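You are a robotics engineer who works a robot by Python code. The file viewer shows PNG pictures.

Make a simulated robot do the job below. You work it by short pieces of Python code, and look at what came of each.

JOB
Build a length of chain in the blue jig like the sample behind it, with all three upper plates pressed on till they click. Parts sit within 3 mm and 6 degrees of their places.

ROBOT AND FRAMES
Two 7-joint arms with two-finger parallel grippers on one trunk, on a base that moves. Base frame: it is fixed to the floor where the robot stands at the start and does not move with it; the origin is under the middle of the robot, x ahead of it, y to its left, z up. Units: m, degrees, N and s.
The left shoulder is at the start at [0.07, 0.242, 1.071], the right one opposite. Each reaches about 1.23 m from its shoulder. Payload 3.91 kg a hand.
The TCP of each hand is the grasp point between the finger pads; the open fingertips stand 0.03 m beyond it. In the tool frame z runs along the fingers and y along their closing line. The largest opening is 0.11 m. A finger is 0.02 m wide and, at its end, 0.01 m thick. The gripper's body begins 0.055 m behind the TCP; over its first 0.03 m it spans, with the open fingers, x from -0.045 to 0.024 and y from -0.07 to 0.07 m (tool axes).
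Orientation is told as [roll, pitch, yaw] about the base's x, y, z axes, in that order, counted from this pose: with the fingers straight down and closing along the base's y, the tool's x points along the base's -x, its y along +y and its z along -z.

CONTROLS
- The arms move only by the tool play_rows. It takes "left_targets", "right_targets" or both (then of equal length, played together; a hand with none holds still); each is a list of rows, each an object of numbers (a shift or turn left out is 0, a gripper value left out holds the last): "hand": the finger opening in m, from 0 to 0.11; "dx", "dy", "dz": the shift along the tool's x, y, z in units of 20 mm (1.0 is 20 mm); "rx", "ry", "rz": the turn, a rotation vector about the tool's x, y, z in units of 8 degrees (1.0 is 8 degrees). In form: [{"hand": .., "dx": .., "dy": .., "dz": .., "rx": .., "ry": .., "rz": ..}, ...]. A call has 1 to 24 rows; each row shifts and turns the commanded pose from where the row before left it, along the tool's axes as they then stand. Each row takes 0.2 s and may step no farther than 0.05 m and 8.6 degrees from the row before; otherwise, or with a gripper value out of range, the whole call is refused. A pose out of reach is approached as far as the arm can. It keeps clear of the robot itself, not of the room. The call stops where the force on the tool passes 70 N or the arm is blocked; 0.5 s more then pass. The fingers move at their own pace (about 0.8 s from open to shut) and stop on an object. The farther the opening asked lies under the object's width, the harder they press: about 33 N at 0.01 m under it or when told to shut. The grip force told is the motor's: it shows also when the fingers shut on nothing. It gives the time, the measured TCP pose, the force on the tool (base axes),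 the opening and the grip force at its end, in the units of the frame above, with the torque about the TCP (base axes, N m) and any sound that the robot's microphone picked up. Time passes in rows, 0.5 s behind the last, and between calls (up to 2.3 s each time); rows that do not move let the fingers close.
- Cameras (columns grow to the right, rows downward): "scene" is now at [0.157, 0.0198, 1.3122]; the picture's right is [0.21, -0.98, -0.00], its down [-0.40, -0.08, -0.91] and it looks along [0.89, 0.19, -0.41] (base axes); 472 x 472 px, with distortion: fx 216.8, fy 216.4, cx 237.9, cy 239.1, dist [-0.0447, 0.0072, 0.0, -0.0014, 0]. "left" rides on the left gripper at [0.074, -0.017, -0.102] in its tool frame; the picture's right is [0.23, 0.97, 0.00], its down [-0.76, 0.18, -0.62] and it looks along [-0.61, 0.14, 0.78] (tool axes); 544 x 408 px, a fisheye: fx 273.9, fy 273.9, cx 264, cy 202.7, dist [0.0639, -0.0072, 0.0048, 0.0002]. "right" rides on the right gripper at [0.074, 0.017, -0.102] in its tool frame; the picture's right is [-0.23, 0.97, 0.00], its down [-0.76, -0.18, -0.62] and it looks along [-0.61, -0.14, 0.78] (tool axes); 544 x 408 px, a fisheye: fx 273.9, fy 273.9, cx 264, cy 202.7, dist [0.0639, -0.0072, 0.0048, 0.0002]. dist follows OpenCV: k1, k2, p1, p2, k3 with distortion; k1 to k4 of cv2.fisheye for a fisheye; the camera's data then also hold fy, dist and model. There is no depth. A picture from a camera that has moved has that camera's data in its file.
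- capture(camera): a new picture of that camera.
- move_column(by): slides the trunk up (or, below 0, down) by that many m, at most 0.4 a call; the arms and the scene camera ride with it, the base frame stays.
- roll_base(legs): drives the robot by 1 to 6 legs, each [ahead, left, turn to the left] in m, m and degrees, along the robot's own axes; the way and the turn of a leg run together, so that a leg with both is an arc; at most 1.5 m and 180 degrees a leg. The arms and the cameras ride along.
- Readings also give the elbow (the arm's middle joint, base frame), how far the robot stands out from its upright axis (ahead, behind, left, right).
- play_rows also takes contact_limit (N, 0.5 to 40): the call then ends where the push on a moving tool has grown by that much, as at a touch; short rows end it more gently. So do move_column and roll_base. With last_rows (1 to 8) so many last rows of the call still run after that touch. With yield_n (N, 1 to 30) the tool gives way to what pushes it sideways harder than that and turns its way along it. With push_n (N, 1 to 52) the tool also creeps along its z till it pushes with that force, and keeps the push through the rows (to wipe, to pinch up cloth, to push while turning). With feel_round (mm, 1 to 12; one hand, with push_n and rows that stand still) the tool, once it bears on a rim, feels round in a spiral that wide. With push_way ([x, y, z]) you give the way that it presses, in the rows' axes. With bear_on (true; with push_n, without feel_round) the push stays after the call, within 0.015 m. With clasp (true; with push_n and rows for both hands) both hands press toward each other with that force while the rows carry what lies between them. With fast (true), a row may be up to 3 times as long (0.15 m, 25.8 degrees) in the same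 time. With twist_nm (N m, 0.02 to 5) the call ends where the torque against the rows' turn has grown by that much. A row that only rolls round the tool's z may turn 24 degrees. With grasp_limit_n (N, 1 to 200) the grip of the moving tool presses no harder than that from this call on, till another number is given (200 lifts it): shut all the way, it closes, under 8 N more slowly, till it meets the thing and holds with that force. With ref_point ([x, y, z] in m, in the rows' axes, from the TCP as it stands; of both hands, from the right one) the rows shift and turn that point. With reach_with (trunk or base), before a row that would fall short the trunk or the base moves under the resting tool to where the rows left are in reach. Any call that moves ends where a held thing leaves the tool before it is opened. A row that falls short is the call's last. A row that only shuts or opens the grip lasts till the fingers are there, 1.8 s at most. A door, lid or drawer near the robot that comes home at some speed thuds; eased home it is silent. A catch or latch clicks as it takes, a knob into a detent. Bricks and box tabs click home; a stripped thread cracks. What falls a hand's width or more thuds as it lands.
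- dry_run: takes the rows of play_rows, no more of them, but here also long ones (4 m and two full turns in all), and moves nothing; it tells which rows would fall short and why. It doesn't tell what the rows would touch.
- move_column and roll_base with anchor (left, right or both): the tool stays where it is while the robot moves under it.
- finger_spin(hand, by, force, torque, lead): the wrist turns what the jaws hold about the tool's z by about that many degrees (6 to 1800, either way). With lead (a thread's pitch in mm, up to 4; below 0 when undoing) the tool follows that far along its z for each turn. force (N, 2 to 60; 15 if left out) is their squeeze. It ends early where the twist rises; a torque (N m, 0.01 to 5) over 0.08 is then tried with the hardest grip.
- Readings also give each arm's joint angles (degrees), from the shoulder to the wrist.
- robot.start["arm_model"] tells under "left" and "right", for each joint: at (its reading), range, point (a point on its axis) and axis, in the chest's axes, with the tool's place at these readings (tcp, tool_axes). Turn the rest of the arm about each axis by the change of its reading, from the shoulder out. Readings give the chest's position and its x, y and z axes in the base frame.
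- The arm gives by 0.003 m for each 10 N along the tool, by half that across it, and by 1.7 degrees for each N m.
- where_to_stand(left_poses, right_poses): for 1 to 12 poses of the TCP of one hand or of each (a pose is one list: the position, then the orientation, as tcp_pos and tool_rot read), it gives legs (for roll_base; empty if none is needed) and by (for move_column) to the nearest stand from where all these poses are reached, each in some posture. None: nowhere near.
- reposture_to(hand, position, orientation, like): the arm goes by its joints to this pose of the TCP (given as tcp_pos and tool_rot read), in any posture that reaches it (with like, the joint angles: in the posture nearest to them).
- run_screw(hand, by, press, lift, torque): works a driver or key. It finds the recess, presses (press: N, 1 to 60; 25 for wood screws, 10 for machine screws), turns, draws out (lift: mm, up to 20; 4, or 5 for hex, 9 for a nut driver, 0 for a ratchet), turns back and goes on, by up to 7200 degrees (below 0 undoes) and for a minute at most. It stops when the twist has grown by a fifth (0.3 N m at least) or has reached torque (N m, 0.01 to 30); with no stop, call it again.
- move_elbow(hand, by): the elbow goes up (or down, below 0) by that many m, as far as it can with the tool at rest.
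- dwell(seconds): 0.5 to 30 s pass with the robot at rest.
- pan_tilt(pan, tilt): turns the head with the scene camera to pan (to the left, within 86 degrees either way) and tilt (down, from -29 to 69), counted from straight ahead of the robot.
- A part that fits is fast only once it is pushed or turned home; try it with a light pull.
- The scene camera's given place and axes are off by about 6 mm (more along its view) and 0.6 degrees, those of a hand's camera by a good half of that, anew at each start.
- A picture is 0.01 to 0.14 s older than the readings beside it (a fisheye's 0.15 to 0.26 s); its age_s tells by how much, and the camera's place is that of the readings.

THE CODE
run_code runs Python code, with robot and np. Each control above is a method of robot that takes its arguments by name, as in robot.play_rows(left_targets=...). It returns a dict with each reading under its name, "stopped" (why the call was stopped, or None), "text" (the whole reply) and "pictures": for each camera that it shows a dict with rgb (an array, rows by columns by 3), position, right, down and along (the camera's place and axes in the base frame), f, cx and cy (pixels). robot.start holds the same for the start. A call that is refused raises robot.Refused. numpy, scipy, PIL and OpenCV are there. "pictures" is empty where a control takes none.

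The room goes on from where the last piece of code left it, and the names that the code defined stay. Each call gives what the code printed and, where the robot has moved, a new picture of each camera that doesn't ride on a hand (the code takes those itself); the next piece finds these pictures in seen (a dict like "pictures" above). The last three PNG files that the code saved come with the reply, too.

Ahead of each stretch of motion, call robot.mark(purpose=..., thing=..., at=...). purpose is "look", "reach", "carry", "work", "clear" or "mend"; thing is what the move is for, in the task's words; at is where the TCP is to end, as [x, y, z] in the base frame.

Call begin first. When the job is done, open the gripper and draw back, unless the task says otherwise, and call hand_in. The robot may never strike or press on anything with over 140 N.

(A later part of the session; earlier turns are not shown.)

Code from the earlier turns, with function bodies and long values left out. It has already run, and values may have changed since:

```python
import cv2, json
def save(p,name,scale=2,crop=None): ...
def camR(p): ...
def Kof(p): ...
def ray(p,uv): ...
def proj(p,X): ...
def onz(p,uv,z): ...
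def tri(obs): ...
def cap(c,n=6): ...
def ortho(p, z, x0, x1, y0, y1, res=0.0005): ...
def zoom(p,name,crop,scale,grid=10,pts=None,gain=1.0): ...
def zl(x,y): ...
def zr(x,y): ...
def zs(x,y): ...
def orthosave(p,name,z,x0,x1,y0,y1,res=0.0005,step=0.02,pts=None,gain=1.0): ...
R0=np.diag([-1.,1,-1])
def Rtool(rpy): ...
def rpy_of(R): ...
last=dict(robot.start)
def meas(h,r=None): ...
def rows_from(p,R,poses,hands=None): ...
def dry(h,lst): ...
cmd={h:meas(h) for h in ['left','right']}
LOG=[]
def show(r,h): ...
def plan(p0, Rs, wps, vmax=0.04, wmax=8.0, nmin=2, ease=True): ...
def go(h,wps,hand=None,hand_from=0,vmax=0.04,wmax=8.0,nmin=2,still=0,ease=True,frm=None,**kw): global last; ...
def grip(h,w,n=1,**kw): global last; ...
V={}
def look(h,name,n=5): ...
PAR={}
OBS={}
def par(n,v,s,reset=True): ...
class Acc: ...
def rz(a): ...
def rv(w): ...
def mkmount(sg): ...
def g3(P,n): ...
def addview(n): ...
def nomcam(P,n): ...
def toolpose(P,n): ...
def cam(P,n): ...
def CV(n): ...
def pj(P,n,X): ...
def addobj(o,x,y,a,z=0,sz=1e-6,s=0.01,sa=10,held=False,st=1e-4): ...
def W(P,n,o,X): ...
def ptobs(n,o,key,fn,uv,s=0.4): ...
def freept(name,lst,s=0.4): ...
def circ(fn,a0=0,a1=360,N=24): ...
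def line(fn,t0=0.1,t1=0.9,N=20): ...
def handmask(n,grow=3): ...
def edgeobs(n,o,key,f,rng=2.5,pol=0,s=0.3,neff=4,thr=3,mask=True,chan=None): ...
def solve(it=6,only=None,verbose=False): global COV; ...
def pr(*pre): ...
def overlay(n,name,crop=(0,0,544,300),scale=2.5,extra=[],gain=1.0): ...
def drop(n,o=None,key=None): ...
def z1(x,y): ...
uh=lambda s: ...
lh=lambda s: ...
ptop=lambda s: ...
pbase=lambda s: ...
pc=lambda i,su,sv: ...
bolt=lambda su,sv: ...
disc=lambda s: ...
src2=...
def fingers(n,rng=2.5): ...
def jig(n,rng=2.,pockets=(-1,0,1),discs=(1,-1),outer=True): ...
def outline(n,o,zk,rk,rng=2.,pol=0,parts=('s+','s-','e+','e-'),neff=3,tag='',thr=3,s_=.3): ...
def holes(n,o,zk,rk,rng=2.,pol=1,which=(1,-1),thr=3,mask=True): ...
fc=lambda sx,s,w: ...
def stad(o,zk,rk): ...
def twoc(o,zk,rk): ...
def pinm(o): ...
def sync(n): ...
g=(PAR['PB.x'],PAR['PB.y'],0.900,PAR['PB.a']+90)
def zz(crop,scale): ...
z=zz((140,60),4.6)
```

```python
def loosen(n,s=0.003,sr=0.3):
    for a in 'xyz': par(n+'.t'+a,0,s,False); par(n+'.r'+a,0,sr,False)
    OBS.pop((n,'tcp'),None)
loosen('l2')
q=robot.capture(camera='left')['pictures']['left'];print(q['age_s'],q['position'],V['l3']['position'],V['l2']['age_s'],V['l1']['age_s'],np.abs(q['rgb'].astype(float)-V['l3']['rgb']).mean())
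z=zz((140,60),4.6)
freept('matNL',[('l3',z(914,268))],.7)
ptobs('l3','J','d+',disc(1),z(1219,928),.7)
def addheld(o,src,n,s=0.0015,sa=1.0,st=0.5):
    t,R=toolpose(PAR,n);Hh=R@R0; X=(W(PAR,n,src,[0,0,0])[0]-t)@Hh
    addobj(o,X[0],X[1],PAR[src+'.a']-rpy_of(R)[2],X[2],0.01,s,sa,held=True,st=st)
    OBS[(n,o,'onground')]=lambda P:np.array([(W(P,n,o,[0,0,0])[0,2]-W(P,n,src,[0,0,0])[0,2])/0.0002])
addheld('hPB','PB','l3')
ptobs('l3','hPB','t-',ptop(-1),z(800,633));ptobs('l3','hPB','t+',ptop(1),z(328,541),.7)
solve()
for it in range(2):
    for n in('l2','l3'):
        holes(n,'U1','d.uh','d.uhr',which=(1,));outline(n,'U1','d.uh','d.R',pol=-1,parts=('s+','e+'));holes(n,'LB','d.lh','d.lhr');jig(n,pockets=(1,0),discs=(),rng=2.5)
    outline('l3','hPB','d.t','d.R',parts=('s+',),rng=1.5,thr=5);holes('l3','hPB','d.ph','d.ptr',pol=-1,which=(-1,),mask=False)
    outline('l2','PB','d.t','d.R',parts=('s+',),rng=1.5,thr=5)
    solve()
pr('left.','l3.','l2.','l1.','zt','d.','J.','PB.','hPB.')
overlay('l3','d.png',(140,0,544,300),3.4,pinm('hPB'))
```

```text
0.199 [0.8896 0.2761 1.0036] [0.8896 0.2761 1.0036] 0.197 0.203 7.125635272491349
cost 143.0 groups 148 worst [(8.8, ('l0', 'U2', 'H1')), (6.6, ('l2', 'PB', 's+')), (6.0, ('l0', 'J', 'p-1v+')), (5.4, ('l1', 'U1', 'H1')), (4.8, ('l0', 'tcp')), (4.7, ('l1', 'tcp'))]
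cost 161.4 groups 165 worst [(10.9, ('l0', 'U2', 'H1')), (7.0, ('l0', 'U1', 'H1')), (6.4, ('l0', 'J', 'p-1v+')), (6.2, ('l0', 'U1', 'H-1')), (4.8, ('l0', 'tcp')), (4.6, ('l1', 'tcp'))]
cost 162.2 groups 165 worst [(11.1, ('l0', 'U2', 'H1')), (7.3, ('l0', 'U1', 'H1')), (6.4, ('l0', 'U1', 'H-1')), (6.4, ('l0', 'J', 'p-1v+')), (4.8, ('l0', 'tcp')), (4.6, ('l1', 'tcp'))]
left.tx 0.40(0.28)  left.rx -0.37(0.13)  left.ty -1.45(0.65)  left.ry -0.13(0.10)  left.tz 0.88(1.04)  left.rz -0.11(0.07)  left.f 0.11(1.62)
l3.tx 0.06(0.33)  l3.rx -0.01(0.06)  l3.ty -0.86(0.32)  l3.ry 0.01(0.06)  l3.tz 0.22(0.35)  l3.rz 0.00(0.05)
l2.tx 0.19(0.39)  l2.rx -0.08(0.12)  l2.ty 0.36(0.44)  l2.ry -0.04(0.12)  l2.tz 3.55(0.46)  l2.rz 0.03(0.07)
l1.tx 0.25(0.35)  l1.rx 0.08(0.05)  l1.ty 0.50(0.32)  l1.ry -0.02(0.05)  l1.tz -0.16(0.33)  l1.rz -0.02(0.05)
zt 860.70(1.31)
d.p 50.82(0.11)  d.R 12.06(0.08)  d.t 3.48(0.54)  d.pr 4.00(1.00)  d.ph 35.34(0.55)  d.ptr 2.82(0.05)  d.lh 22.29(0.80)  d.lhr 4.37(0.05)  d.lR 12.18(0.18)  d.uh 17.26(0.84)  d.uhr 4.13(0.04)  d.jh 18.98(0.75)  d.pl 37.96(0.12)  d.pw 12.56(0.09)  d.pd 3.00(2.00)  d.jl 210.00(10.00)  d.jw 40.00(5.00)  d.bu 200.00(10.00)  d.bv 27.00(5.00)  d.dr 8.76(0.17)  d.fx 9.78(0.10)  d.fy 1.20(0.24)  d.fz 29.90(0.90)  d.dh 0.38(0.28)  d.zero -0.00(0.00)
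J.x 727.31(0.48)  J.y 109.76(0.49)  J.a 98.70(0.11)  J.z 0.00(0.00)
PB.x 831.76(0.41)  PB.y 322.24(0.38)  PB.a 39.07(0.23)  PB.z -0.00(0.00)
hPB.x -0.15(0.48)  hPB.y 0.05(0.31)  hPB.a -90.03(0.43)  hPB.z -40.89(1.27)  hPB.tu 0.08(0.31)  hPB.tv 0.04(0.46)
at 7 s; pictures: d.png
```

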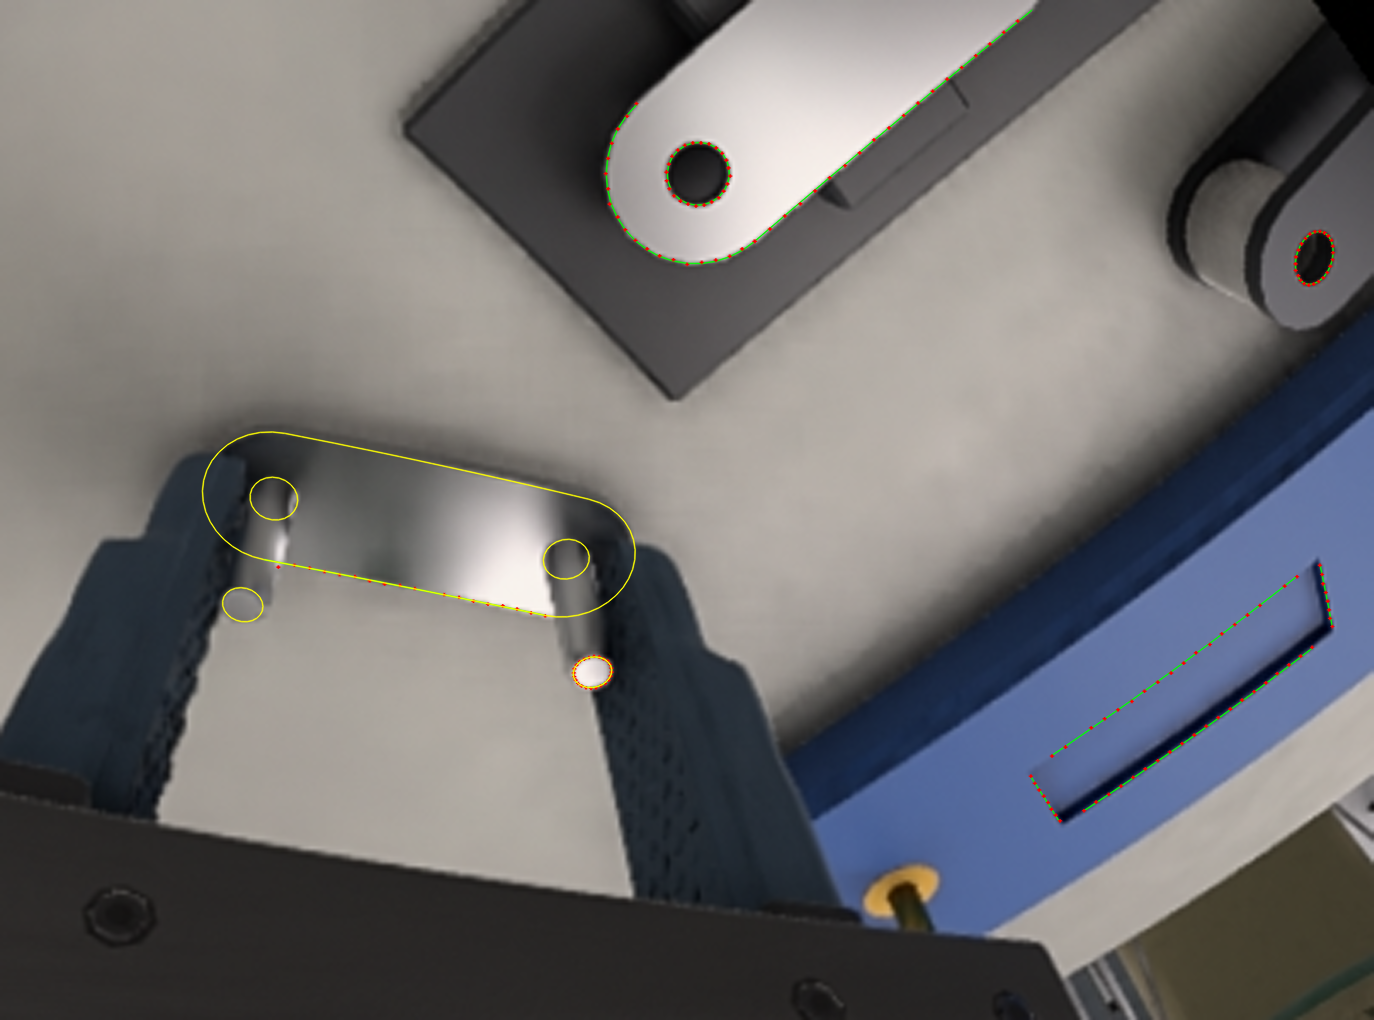

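```python
sync('l3')
def place_pose(ho,u,z,yaw_hint,v=0,da=0,ref='J'):
    # TCP pose so that held object ho lies at (u,v,z) of ref
    X=W(PAR,None,ref,[u,v,z])[0]; y=PAR[ref+'.a']+da-PAR[ho+'.a']; y+=180*np.round((yaw_hint-y)/180)
    t=X-rz(y)@g3(PAR,ho+'.'); return np.r_[t,y]
tp=place_pose('hPB',0,PAR['d.jh']-.003,188); print(tp)
robot.mark(purpose='carry',thing='first lower plate with pins, to the middle pocket of the jig',at=list(map(float,tp[:3])))
c=cmd['left'][0]
r=go('left',[(c[0],c[1],0.935,129),(c[0]-.02,c[1]-.04,0.968,141),(tp[0]+.012,tp[1]+.025,0.965,182),(tp[0],tp[1],tp[2]+.015,tp[3])],vmax=0.035,still=2)
look('left','l4');addview('l4')
jigm=[('J',line(lambda P,i=i,a=a,b=b:(pc(i,*a)(P),pc(i,*b)(P)),0,1)) for i in(-1,0,1) for a,b in(((-1,-1),(1,-1)),((1,-1),(1,1)),((1,1),(-1,1)),((-1,1),(-1,-1)))]+[('J',circ(lambda P,s=s:(s*3.5*P['d.p'],0,P['d.jh'],P['d.dr']),0,359.9)) for s in(1,-1)]
overlay('l4','d.png',(0,0,544,300),2.6,pinm('hPB')+jigm)
```

```text
true-cmd mm [ 0.04 -0.88  0.21] pos [0.83   0.3219 0.9016] rpy [-3.0000e-02  1.5000e-01  1.2887e+02] cmd rpy [  0.     0.   128.98]
[7.27156792e-01 1.09790997e-01 9.17569299e-01 1.88737138e+02]
t 9.4 stopped: stopped in row 7 (left hand): the held thing left the tool; the commanded pose is now the measured one | pos [0.7699, 0.1912, 0.9692] rot [-0.1, 0.1, 166.6] F [0.5, 0.6, -0.8] M [0.0, -0.01, 0.01] w 0.0379 gf 0.0
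    {"left joints allow a turn about the tool's z of": [210.0, -120.0], 'stopped in row 7 (left hand)': 'the held thing left the tool; the commanded pose is now the measured one'}
    rows 13 aim [0.7272 0.1098 0.9326] [   0.      0.   -171.26]
at 11 s; pictures: scene, d.png
```

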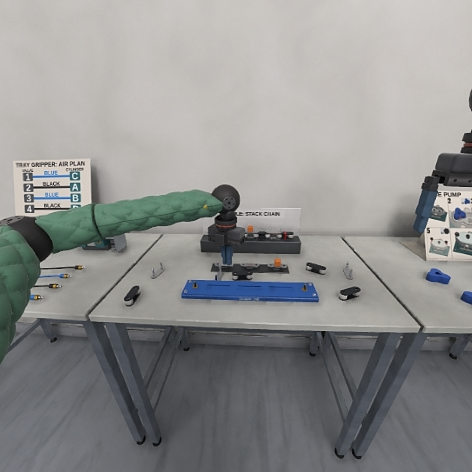

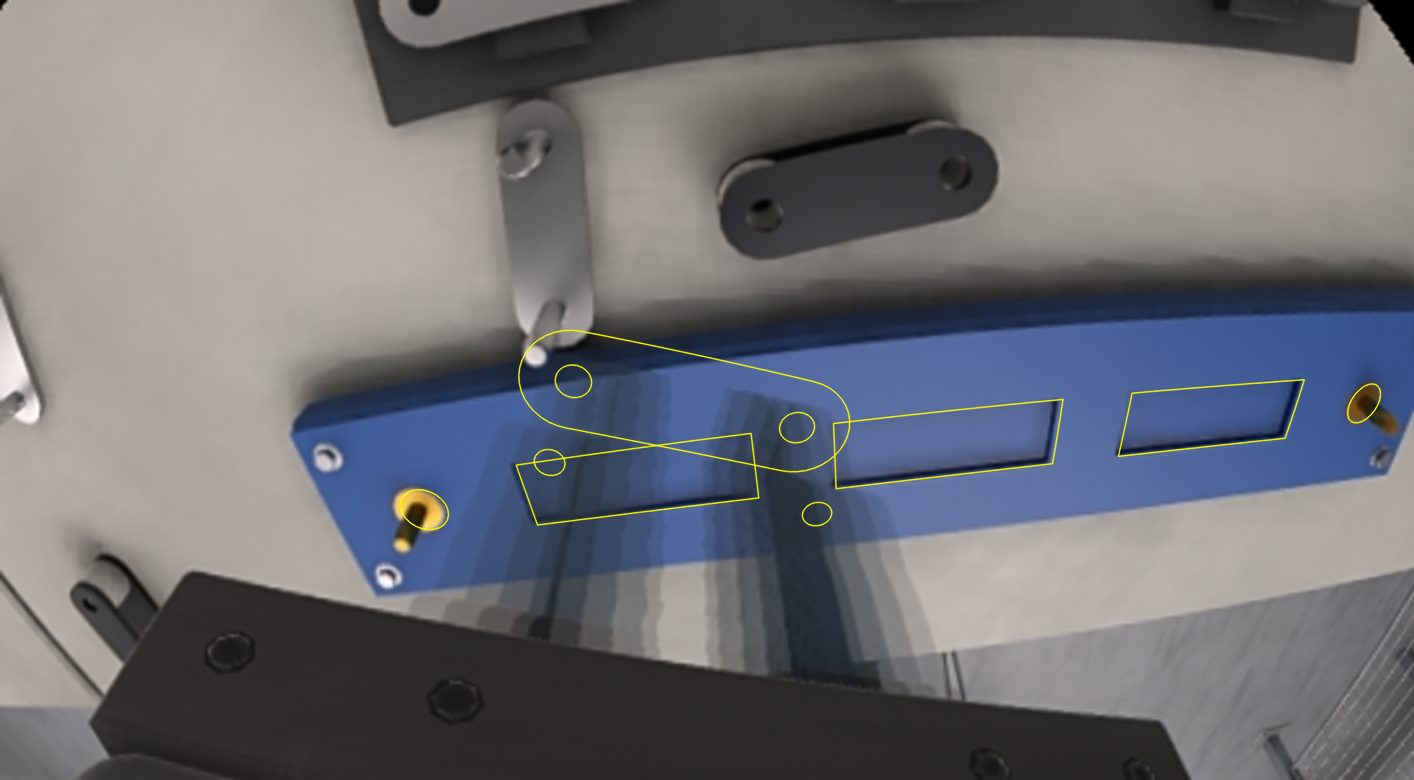

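```python
print(LOG[-1]['text'])
look('left','l4');V['l4']['w']=0.0;addview('l4')
z=zz((0,0),2.6)
a=onz(CV('l4'),[z(531,146),z(551,312)],PAR['zt']+.003);print(a)
addobj('PB2',*a.mean(0)[:2],np.degrees(np.arctan2(*(a[0]-a[1])[[1,0]])))
ptobs('l4','PB2','t-',ptop(-1),z(535,355));ptobs('l4','PB2','t+',ptop(1),z(514,161),.7)
for it in range(2):
    jig('l4',rng=2.5);holes('l4','LB','d.lh','d.lhr',rng=2.5);outline('l4','LB','d.lh','d.lR',pol=1,parts=('s+','e-'),rng=2.5);outline('l4','U1','d.uh','d.R',pol=-1,parts=('s+','e+'),rng=2.5)
    solve()
pr('left.','l4.','zt','d.','J.','PB2.','LB.','U1.')
overlay('l4','d.png',(0,0,544,300),2.6,pinm('PB2'))
overlay('l4','c.png',(160,20,260,160),7,pinm('PB2'))
zoom(V['l4'],'e.png',(160,20,260,160),7)
```

```text
clock: 9.4
left_tcp_pos: [0.7699, 0.1912, 0.9692]
left_tool_rot: [-0.1, 0.1, 166.6]
left_wrist_force: [0.5, 0.6, -0.8]
left_moment: [0.0, -0.01, 0.01]
left_grip_width: 0.0379
left_grip_force: 0.0
left_joint angles: [97.0, 45.4, -88.9, 104.4, -84.3, 94.4, 45.9]
left_elbow: [0.4715, 0.6007, 1.1188]
right_tcp_pos: [0.5746, -0.2849, 1.1977]
right_tool_rot: [0.0, 0.1, 0.0]
right_wrist_force: [-1.1, -0.3, 0.1]
right_moment: [0.01, -0.02, 0.01]
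right_grip_width: 0.1102
right_grip_force: 0.0
right_joint angles: [104.9, 58.3, -67.8, 119.3, 115.5, -115.2, 68.3]
right_elbow: [0.368, -0.6873, 1.1676]
left joints allow a turn about the tool's z of: [210.0, -120.0]
trunk travel left (down, up): [-0.516, 0.424]
robot x, y, heading: [0.0017, -0.0012, -0.1]
stands out: [0.871, 0.27, 0.683, 0.776]
chest position: [0.0093, -0.0002, 1.0699]
chest axes: [[1.0, -0.0001, -0.009], [0.0001, 1.0, 0.0005], [0.009, -0.0005, 1.0]]
head pan, tilt: [12.0, 23.7]
stopped in row 7 (left hand): the held thing left the tool; the commanded pose is now the measured one
[[0.81464722 0.23702978 0.86369901]
 [0.76414591 0.23573182 0.86369901]]
cost 217.9 groups 186 worst [(16.6, ('l4', 'LB', 'H-1')), (11.1, ('l0', 'U2', 'H1')), (7.4, ('l0', 'U1', 'H1')), (6.7, ('l4', 'tcp')), (6.5, ('l0', 'U1', 'H-1')), (6.3, ('l0', 'J', 'p-1v+'))]
cost 219.0 groups 187 worst [(11.0, ('l0', 'U2', 'H1')), (10.8, ('l4', 'LB', 'H-1')), (8.1, ('l4', 'LB', 'H1')), (7.4, ('l0', 'U1', 'H1')), (6.5, ('l0', 'U1', 'H-1')), (6.2, ('l0', 'J', 'p-1v+'))]
left.tx 0.51(0.22)  left.rx -0.39(0.10)  left.ty -1.53(0.62)  left.ry -0.16(0.07)  left.tz 1.62(0.98)  left.rz -0.16(0.07)  left.f 0.04(1.44)
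l4.tx -0.19(0.34)  l4.rx 0.00(0.05)  l4.ty -1.27(0.32)  l4.ry -0.05(0.06)  l4.tz 0.19(0.30)  l4.rz 0.00(0.04)
zt 860.56(1.28)
d.p 50.79(0.10)  d.R 12.02(0.07)  d.t 3.51(0.53)  d.pr 4.00(1.00)  d.ph 35.21(0.54)  d.ptr 2.82(0.05)  d.lh 22.57(0.76)  d.lhr 4.34(0.04)  d.lR 11.87(0.09)  d.uh 17.27(0.79)  d.uhr 4.12(0.04)  d.jh 18.83(0.73)  d.pl 37.92(0.10)  d.pw 12.54(0.08)  d.pd 3.00(2.00)  d.jl 210.00(10.00)  d.jw 40.00(5.00)  d.bu 200.00(10.00)  d.bv 27.00(5.00)  d.dr 8.85(0.10)  d.fx 9.72(0.10)  d.fy 0.95(0.21)  d.fz 29.77(0.90)  d.dh 0.50(0.19)  d.zero -0.00(0.00)
J.x 727.68(0.39)  J.y 110.38(0.39)  J.a 98.72(0.09)  J.z 0.00(0.00)
PB2.x 789.88(0.45)  PB2.y 233.24(0.41)  PB2.a -0.05(0.60)  PB2.z 0.00(0.00)
LB.x 805.27(0.37)  LB.y 148.14(0.36)  LB.a 106.20(0.17)  LB.z 0.00(0.00)
U1.x 860.40(0.35)  U1.y 231.75(0.32)  U1.a 98.62(0.17)  U1.z -0.00(0.00)
at 11 s; pictures: d.png, c.png, e.png
```

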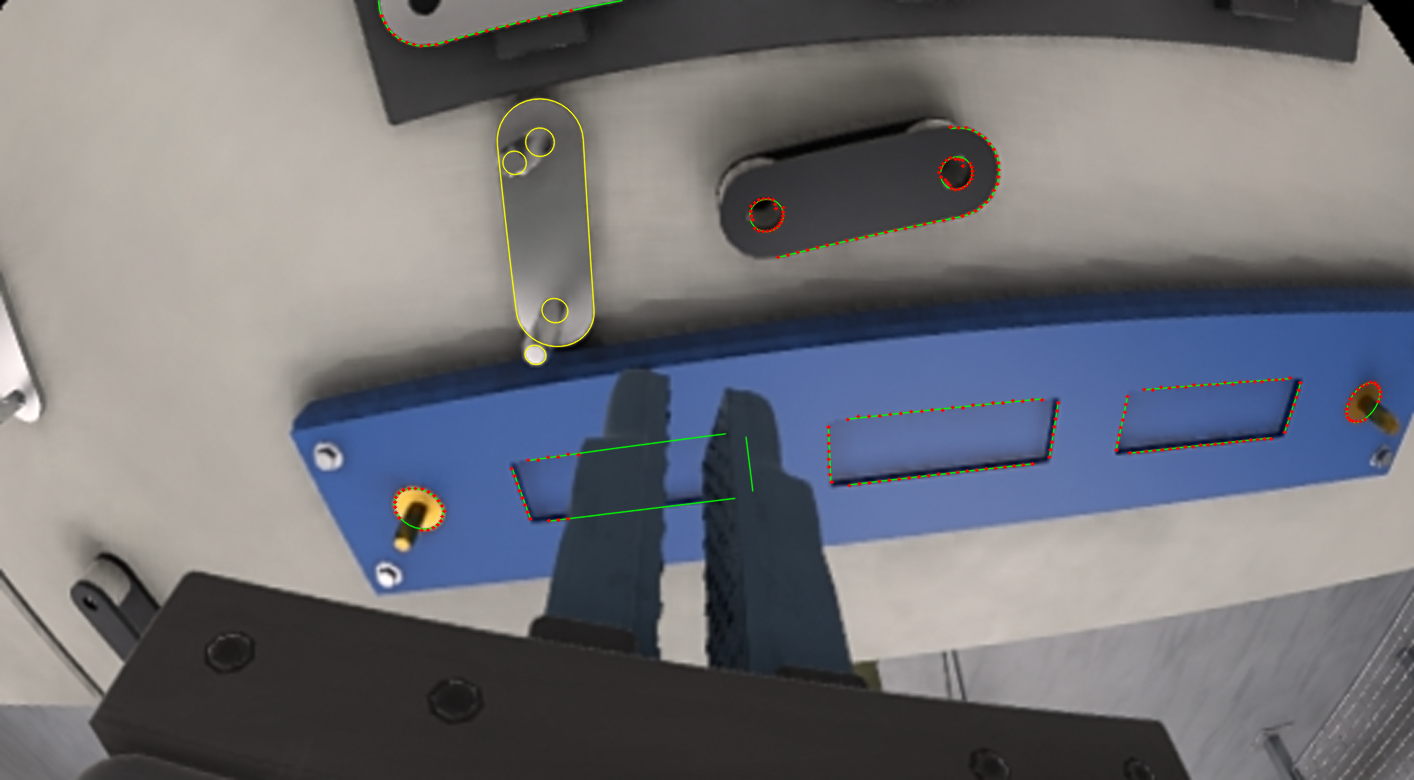

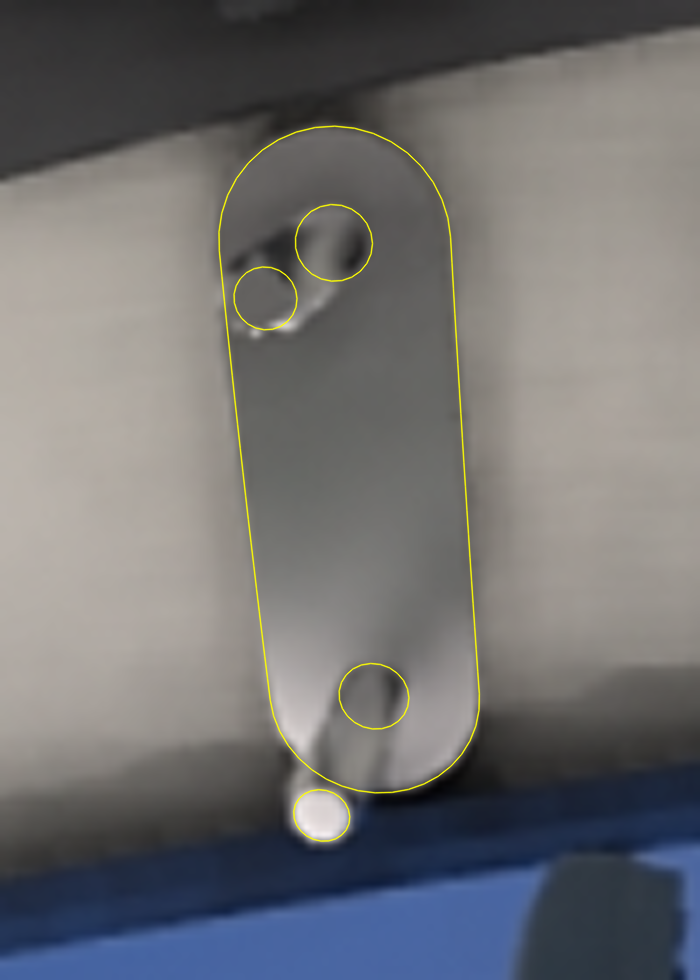

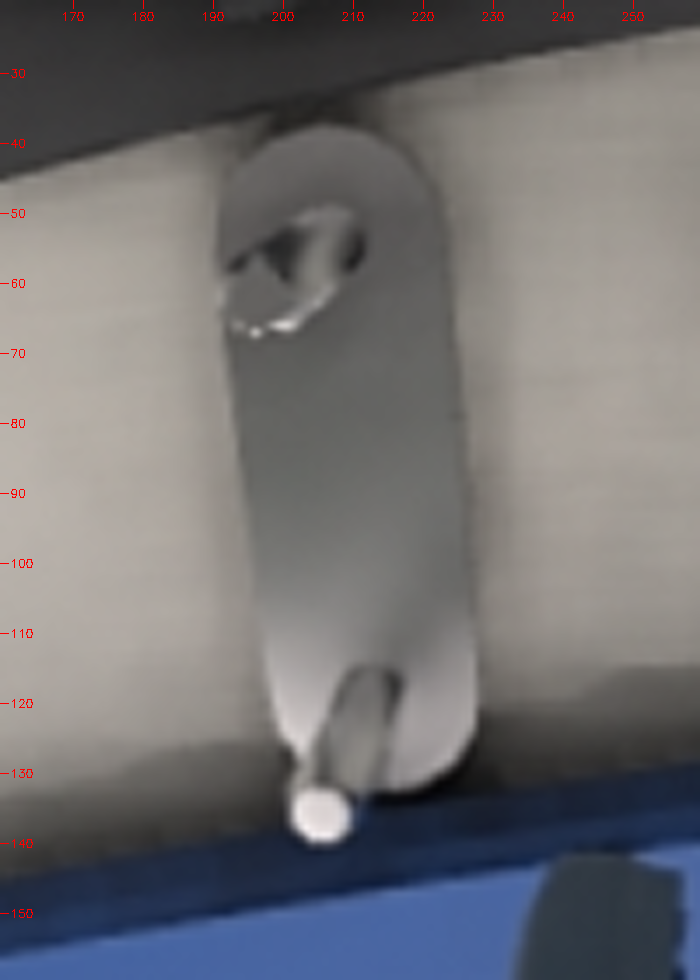

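```python
drop('l4','LB','H');loosen('l4',0.0015,0.15);V['l4']['w']=0.01;V['l4'].pop('mask')
jig('l4');outline('l4','PB2','d.t','d.R',pol=1,parts=('s+',),rng=1.5)
for o in('U1','U2'): drop('l0',o,'H')
solve();pr('PB2.','J.','l4.','zt');sync('l4')
def look(h,name,n=4):
    robot.capture(camera=h)
    p=cap(h,n); p['tcp'],p['R']=meas(h); p['cmd']=cmd[h]; p['hand']=h; p['w']=last[h+'_grip_width']; V[name]=p; addview(name)
    return p
x,y,a=PAR['PB2.x'],PAR['PB2.y'],180+PAR['PB2.a']
robot.mark(purpose='mend',thing='the slipped lower plate, gripped anew by its sides',at=[x,y,0.891])
r=go('left',[(x-.002,y-.004,0.945,a-1),(x,y,0.925,a),(x,y,0.8955,a)],hand=0.04,vmax=0.025,still=1)
look('left','l5');sync('l5')
overlay('l5','d.png',(0,0,544,300),2.6,pinm('PB2')+jigm)
```

```text
cost 155.3 groups 180 worst [(6.2, ('l0', 'J', 'p-1v+')), (5.2, ('l0', 'tcp')), (4.5, ('l1', 'tcp')), (3.9, ('l1', 'PB', 'H-1')), (3.6, ('l0', 'J', 'disc1')), (2.8, ('l4', 'J', 'disc1'))]
PB2.x 789.61(0.49)  PB2.y 232.79(0.43)  PB2.a 0.11(0.46)  PB2.z 0.00(0.00)
J.x 727.27(0.46)  J.y 109.80(0.47)  J.a 98.68(0.10)  J.z 0.00(0.00)
l4.tx -0.90(0.58)  l4.rx 0.07(0.09)  l4.ty -2.17(0.50)  l4.ry -0.07(0.13)  l4.tz 0.10(0.44)  l4.rz -0.03(0.06)
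zt 860.78(1.29)
true-cmd mm [-2.42  0.77 -1.54] pos [0.7675 0.192  0.9677] rpy [-1.4000e-01  0.0000e+00  1.6661e+02] cmd rpy [-1.000e-01  1.000e-01  1.666e+02]
t 12.6 stopped: None | pos [0.7917, 0.2332, 0.8948] rot [-0.1, -0.1, -179.9] F [-0.6, 0.1, -0.3] M [0.01, 0.02, -0.01] w 0.04 gf 0.0
    {"left joints allow a turn about the tool's z of": [220.0, -110.0]}
    rows 7 aim [0.7896 0.2328 0.8955] [   0.      0.   -179.89]
true-cmd mm [ 0.15  1.06 -2.68] pos [0.7898 0.2339 0.8928] rpy [-6.0000e-02 -1.0000e-01 -1.7989e+02] cmd rpy [   0.      0.   -179.89]
at 13 s; pictures: scene, d.png
```

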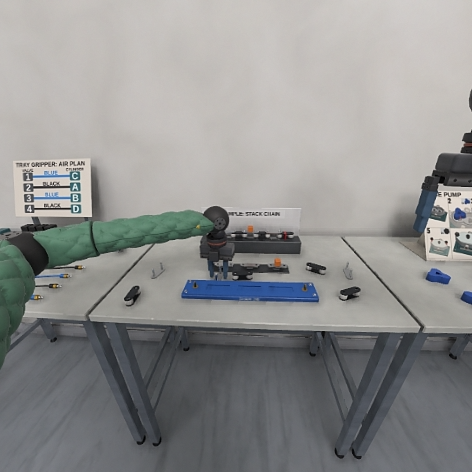

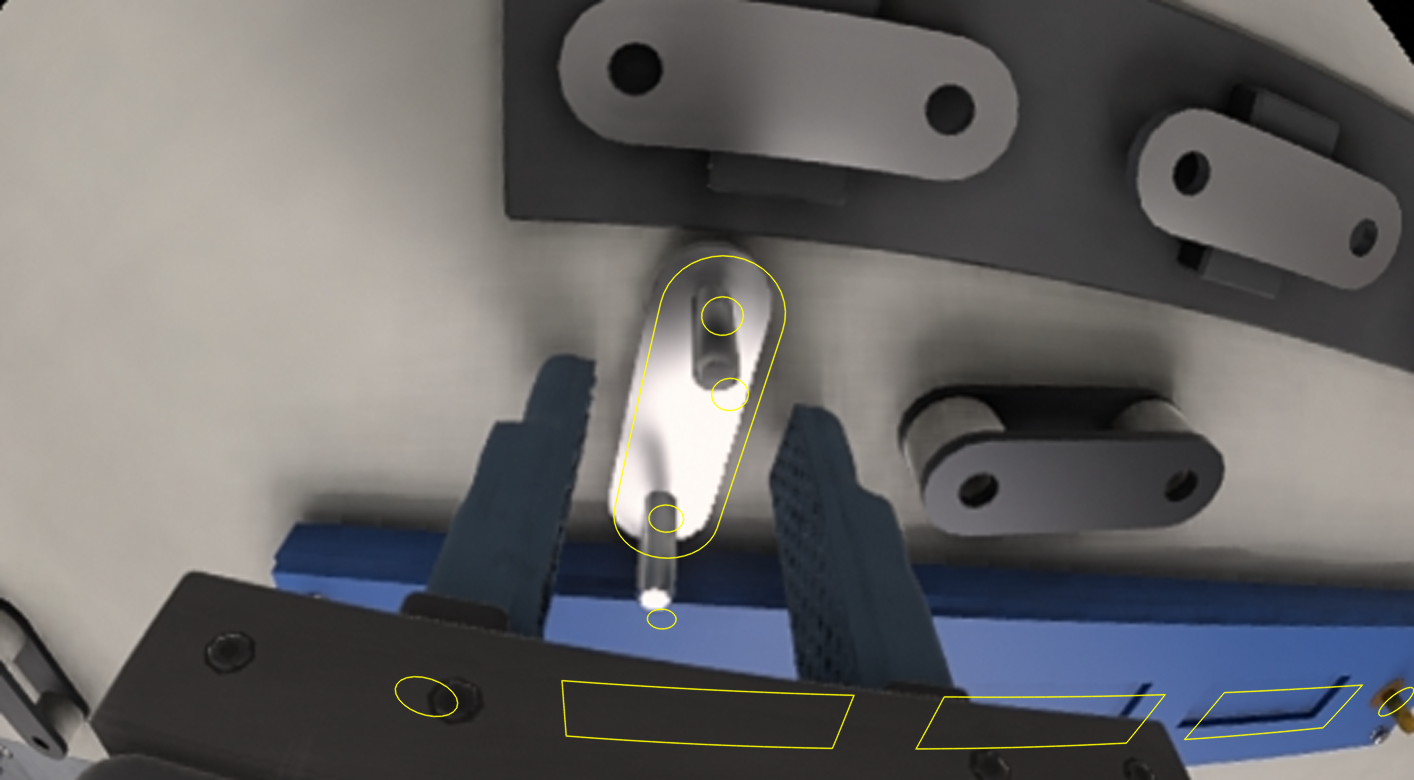

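```python
old=V['l5'];look('left','l5');print(old['position'],V['l5']['position'],cv2.phaseCorrelate(old['rgb'][:200,:,1].astype(float),V['l5']['rgb'][:200,:,1].astype(float)))
for n in V:
    if n not in('l2','l4'):
        for a_ in 'xyz': par(n+'.t'+a_,0,0.001,False); par(n+'.r'+a_,0,0.09,False)
_addview=addview
def addview(n):
    _addview(n)
    for a in 'xyz': par(n+'.t'+a,0,0.001); par(n+'.r'+a,0,0.09)
z=zz((0,0),2.6)
for o,k,f,xy in[('U1','h+',uh(1),(635,68)),('U1','h-',uh(-1),(949,109)),('U2','h+',uh(1),(1191,173)),('U2','h-',uh(-1),(1363,237)),('LB','h+',lh(1),(978,490)),('LB','h-',lh(-1),(1181,485)),('PB2','t-',ptop(-1),(654,598))]: ptobs('l5',o,k,f,z(*xy),.6)
freept('matNL',[('l5',z(505,218))],.7)
solve()
for it in range(2):
    for o in('U1','U2'): holes('l5',o,'d.uh','d.uhr');outline('l5',o,'d.uh','d.R',pol=-1,parts=('s+','e-'))
    holes('l5','PB2','d.ph','d.ptr',pol=-1,which=(-1,));fingers('l5');outline('l5','LB','d.lh','d.lR',parts=('s+',),pol=1)
    solve()
pr('left.','l5.','l4.','l3.','l1.','zt','d.','J.','PB2.','LB.','U1.','U2.')
cmd['left']=V['l5']['cmd']=old['cmd'];sync('l5')
overlay('l5','d.png',(0,0,544,300),2.6,pinm('PB2')+jigm)
```

```text
[0.8639 0.2511 0.9947] [0.8639 0.2511 0.9947] ((-0.0018758157768274941, 0.00015904995815674283), 0.9909273666535613)
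cost 176.6 groups 189 worst [(6.9, ('l1', 'tcp')), (6.1, ('l0', 'J', 'p-1v+')), (4.7, ('l0', 'tcp')), (4.0, ('l5', 'tcp')), (3.8, ('l1', 'PB', 'H-1')), (3.4, ('l0', 'J', 'disc1'))]
cost 198.8 groups 205 worst [(7.2, ('l1', 'tcp')), (6.0, ('l0', 'J', 'p-1v+')), (5.3, ('l0', 'tcp')), (4.2, ('l1', 'PB', 'H-1')), (3.9, ('l5', 'tool', 'tip-1')), (3.8, ('l5', 'tcp'))]
cost 199.1 groups 205 worst [(7.1, ('l1', 'tcp')), (6.0, ('l0', 'J', 'p-1v+')), (5.3, ('l0', 'tcp')), (4.2, ('l1', 'PB', 'H-1')), (4.1, ('l5', 'tool', 'tip-1')), (3.8, ('l5', 'tcp'))]
left.tx 0.35(0.24)  left.rx -0.25(0.10)  left.ty -1.18(0.61)  left.ry -0.13(0.08)  left.tz 1.75(0.91)  left.rz -0.11(0.07)  left.f 0.42(1.43)
l5.tx 0.73(0.44)  l5.rx -0.01(0.06)  l5.ty -0.92(0.41)  l5.ry 0.00(0.07)  l5.tz 3.81(0.45)  l5.rz 0.03(0.06)
l4.tx -0.29(0.58)  l4.rx 0.09(0.08)  l4.ty -1.95(0.50)  l4.ry -0.06(0.12)  l4.tz -0.67(0.48)  l4.rz -0.06(0.06)
l3.tx 0.81(0.43)  l3.rx 0.03(0.07)  l3.ty -0.65(0.43)  l3.ry 0.01(0.06)  l3.tz -0.67(0.45)  l3.rz 0.01(0.05)
l1.tx 0.85(0.45)  l1.rx 0.11(0.06)  l1.ty 0.77(0.44)  l1.ry -0.01(0.06)  l1.tz -1.02(0.44)  l1.rz 0.00(0.05)
zt 858.54(1.26)
d.p 50.93(0.11)  d.R 12.12(0.05)  d.t 3.44(0.51)  d.pr 4.00(1.00)  d.ph 35.43(0.54)  d.ptr 2.85(0.05)  d.lh 22.87(0.70)  d.lhr 4.37(0.05)  d.lR 11.95(0.10)  d.uh 16.93(0.69)  d.uhr 4.20(0.03)  d.jh 19.27(0.66)  d.pl 38.05(0.11)  d.pw 12.57(0.08)  d.pd 3.00(2.00)  d.jl 210.00(10.00)  d.jw 40.00(5.00)  d.bu 200.00(10.00)  d.bv 27.00(5.00)  d.dr 8.86(0.10)  d.fx 9.72(0.09)  d.fy 0.85(0.17)  d.fz 29.73(0.90)  d.dh 0.43(0.19)  d.zero -0.00(0.00)
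J.x 727.27(0.48)  J.y 109.99(0.48)  J.a 98.65(0.10)  J.z 0.00(0.00)
PB2.x 789.83(0.50)  PB2.y 233.32(0.42)  PB2.a 0.10(0.40)  PB2.z -0.00(0.00)
LB.x 805.03(0.46)  LB.y 147.56(0.46)  LB.a 106.13(0.19)  LB.z 0.00(0.00)
U1.x 860.48(0.43)  U1.y 231.65(0.41)  U1.a 98.58(0.12)  U1.z -0.00(0.00)
U2.x 875.58(0.49)  U2.y 132.37(0.50)  U2.a 98.69(0.17)  U2.z 0.00(0.00)
true-cmd mm [0.88 0.08 1.13] pos [0.7905 0.2329 0.8966] rpy [-5.0000e-02 -1.0000e-01 -1.7985e+02] cmd rpy [   0.      0.   -179.89]
at 13 s; pictures: d.png
```

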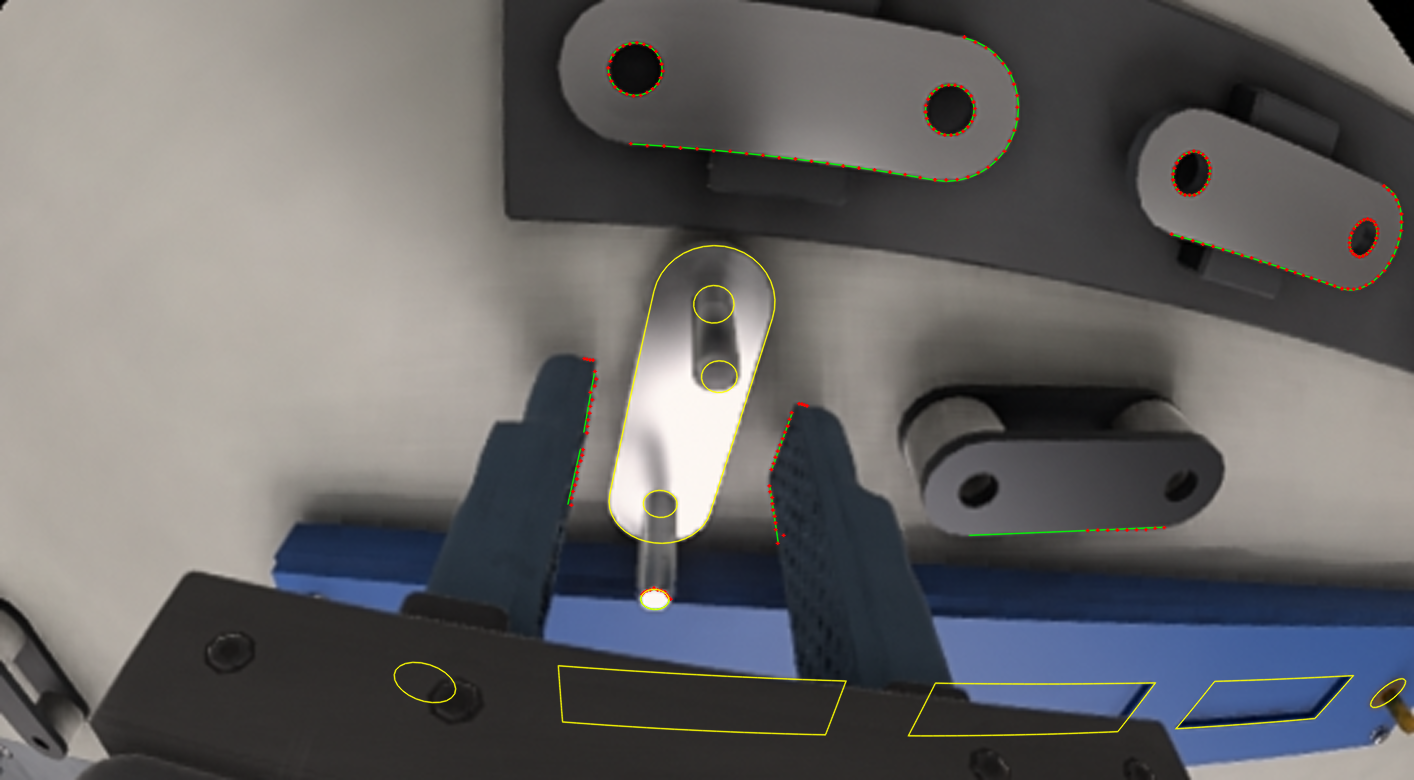

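```python
def steps(h,ds,first=None,**kw):
    # ds: list of downward steps (m); first: optional (x,y,yaw) reached in the first row
    global last
    p,R=cmd[h];poses=[];q=p.copy();Q=R
    if first is not None: q[:2]=first[:2];Q=Rtool([0,0,first[2]])
    for d in ds: q=q-np.array([0,0,d]);poses.append((q.copy(),Q))
    hand=kw.pop('hand',None)
    r=robot.play_rows(**{h+'_targets':rows_from(p,R,poses,[hand]*len(poses))},**kw);last=r;LOG.append({k:v for k,v in r.items() if k!='pictures'})
    cmd[h]=poses[-1] if r['stopped'] is None else (np.r_[q[:2],meas(h)[0][2]],Q)
    show(r,h);print('   aim',np.round(q,4));return r
r=steps('left',[.002,.002]+[.001]*8,first=(PAR['PB2.x'],PAR['PB2.y'],180.1),contact_limit=3)
look('left','l6')
def refit(n,fn,rngs=(6,3,2)):
    for g in rngs: fn(g); solve(3,only=[n+'.'])
def f(g):
    for o in('U1','U2'): holes('l6',o,'d.uh','d.uhr',rng=g);outline('l6',o,'d.uh','d.R',pol=-1,parts=('s+','e-'),rng=g)
    holes('l6','PB2','d.ph','d.ptr',pol=-1,which=(-1,),rng=min(g,3))
refit('l6',f);sync('l6');pr('l6.')
overlay('l6','d.png',(0,0,544,300),2.6,pinm('PB2')+jigm)
```

```text
t 14.5 stopped: stopped in row 7 (left hand): the force on the tool changed by as much as was asked; the commanded pose now lies on the row's line, as far along as the tool got | pos [0.7901, 0.2338, 0.8893] rot [0.0, 0.0, -179.9] F [0.4, 0.2, 2.1] M [-0.01, 0.0, 0.01] w 0.04 gf 0.1
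    {"left joints allow a turn about the tool's z of": [220.0, -110.0], 'stopped in row 7 (left hand)': "the force on the tool changed by as much as was asked; the commanded pose now lies on the row's line, as far along as the tool got"}
   aim [0.7898 0.2333 0.8846]
cost 207.3 groups 214 worst [(15.2, ('l6', 'U2', 'H-1')), (11.0, ('l6', 'U2', 'H1')), (7.1, ('l1', 'tcp')), (6.0, ('l0', 'J', 'p-1v+')), (5.3, ('l0', 'tcp')), (4.4, ('l6', 'U1', 'H1'))]
cost 174.6 groups 214 worst [(7.1, ('l1', 'tcp')), (6.0, ('l0', 'J', 'p-1v+')), (5.3, ('l0', 'tcp')), (4.2, ('l1', 'PB', 'H-1')), (4.1, ('l5', 'tool', 'tip-1')), (3.8, ('l5', 'tcp'))]
cost 174.6 groups 214 worst [(7.1, ('l1', 'tcp')), (6.0, ('l0', 'J', 'p-1v+')), (5.3, ('l0', 'tcp')), (4.2, ('l1', 'PB', 'H-1')), (4.1, ('l5', 'tool', 'tip-1')), (3.8, ('l5', 'tcp'))]
true-cmd mm [-0.18  0.99 -1.18] pos [0.7896 0.2343 0.8881] rpy [-5.0000e-02  1.0000e-02 -1.7988e+02] cmd rpy [   0.     0.  -179.9]
l6.tx 0.99(0.15)  l6.rx -0.02(0.06)  l6.ty 0.07(0.13)  l6.ry 0.00(0.07)  l6.tz -2.34(0.16)  l6.rz -0.02(0.03)
at 14 s; pictures: scene, d.png
```

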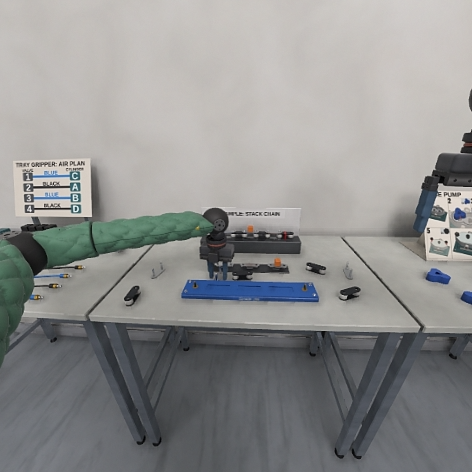

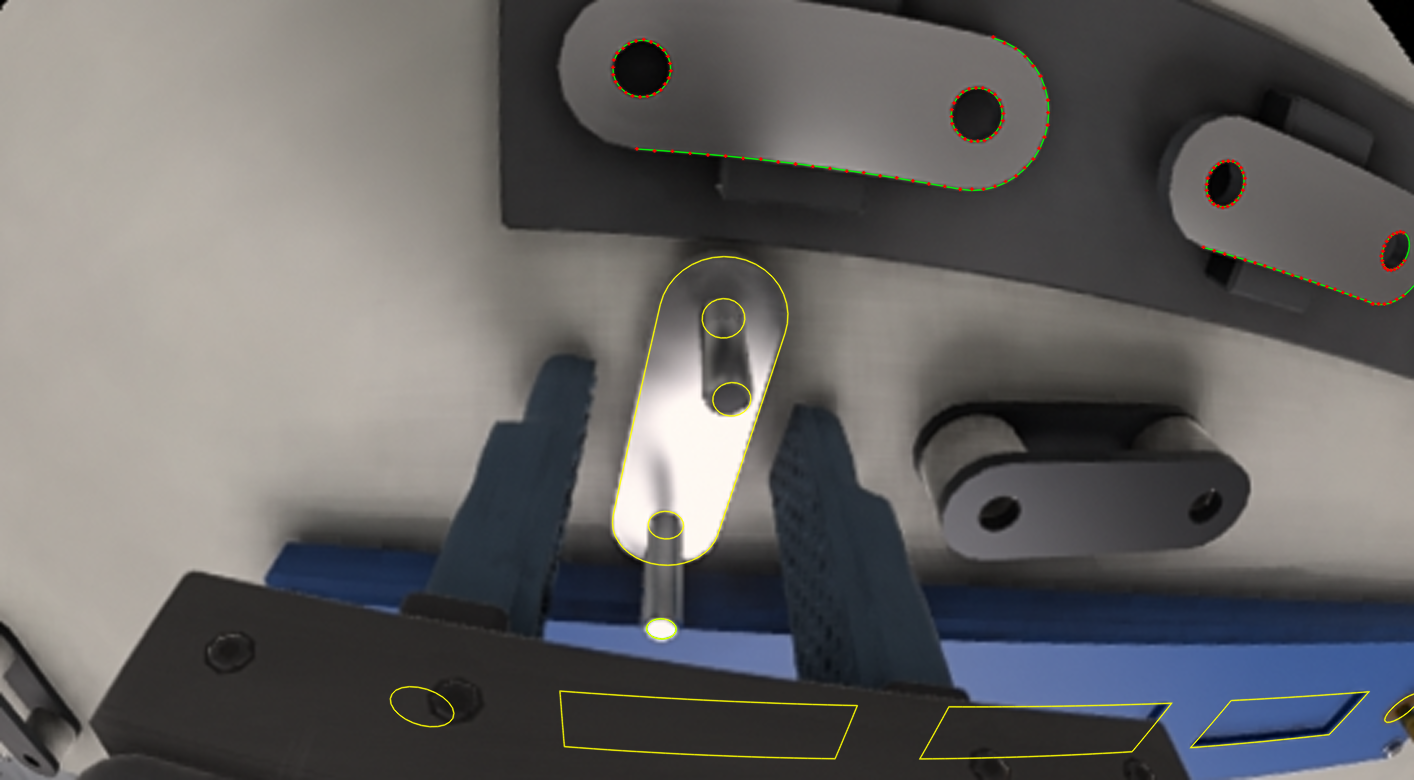

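```python
OBS[('l6','touch')]=lambda P:np.array([(toolpose(P,'l6')[0][2]-P['d.fz']-P['zt'])/0.0003])
r=robot.play_rows(left_targets=[{'dz':-0.0008/0.02,'hand':0.03},{'hand':0.0}],grasp_limit_n=25);last=r;show(r,'left')
cmd['left']=(cmd['left'][0]+[0,0,.0008],cmd['left'][1])
look('left','l7')
def f(g):
    for o in('U1','U2'): holes('l7',o,'d.uh','d.uhr',rng=g);outline('l7',o,'d.uh','d.R',pol=-1,parts=('s+','e-'),rng=g)
def seed(n):
    # start the view's pose at the commanded one
    d=V[n]['cmd'][0]-toolpose(PAR,n)[0]
    for a,e in zip('xyz',d): PAR[n+'.t'+a]+=e
seed('l7');refit('l7',f,(4,2));sync('l7')
addheld('hB','PB2','l7')
overlay('l7','d.png',(180,70,370,260),6,pinm('hB'))
```

```text
t 15.4 stopped: None | pos [0.7907, 0.2335, 0.8908] rot [-0.1, -0.1, -179.9] F [-0.9, 0.5, 0.9] M [0.01, -0.01, 0.0] w 0.0235 gf 15.8
    {"left joints allow a turn about the tool's z of": [220.0, -110.0]}
cost 184.9 groups 224 worst [(7.1, ('l1', 'tcp')), (6.0, ('l0', 'J', 'p-1v+')), (5.3, ('l0', 'tcp')), (4.2, ('l1', 'PB', 'H-1')), (4.1, ('l5', 'tool', 'tip-1')), (3.8, ('l5', 'tcp'))]
cost 183.4 groups 224 worst [(7.1, ('l1', 'tcp')), (6.0, ('l0', 'J', 'p-1v+')), (5.3, ('l0', 'tcp')), (4.2, ('l1', 'PB', 'H-1')), (4.1, ('l5', 'tool', 'tip-1')), (3.8, ('l5', 'tcp'))]
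true-cmd mm [0.75 0.27 0.22] pos [0.7904 0.2346 0.8891] rpy [-9.0000e-02 -1.1000e-01 -1.7986e+02] cmd rpy [   0.     0.  -179.9]
at 15 s; pictures: scene, d.png
```

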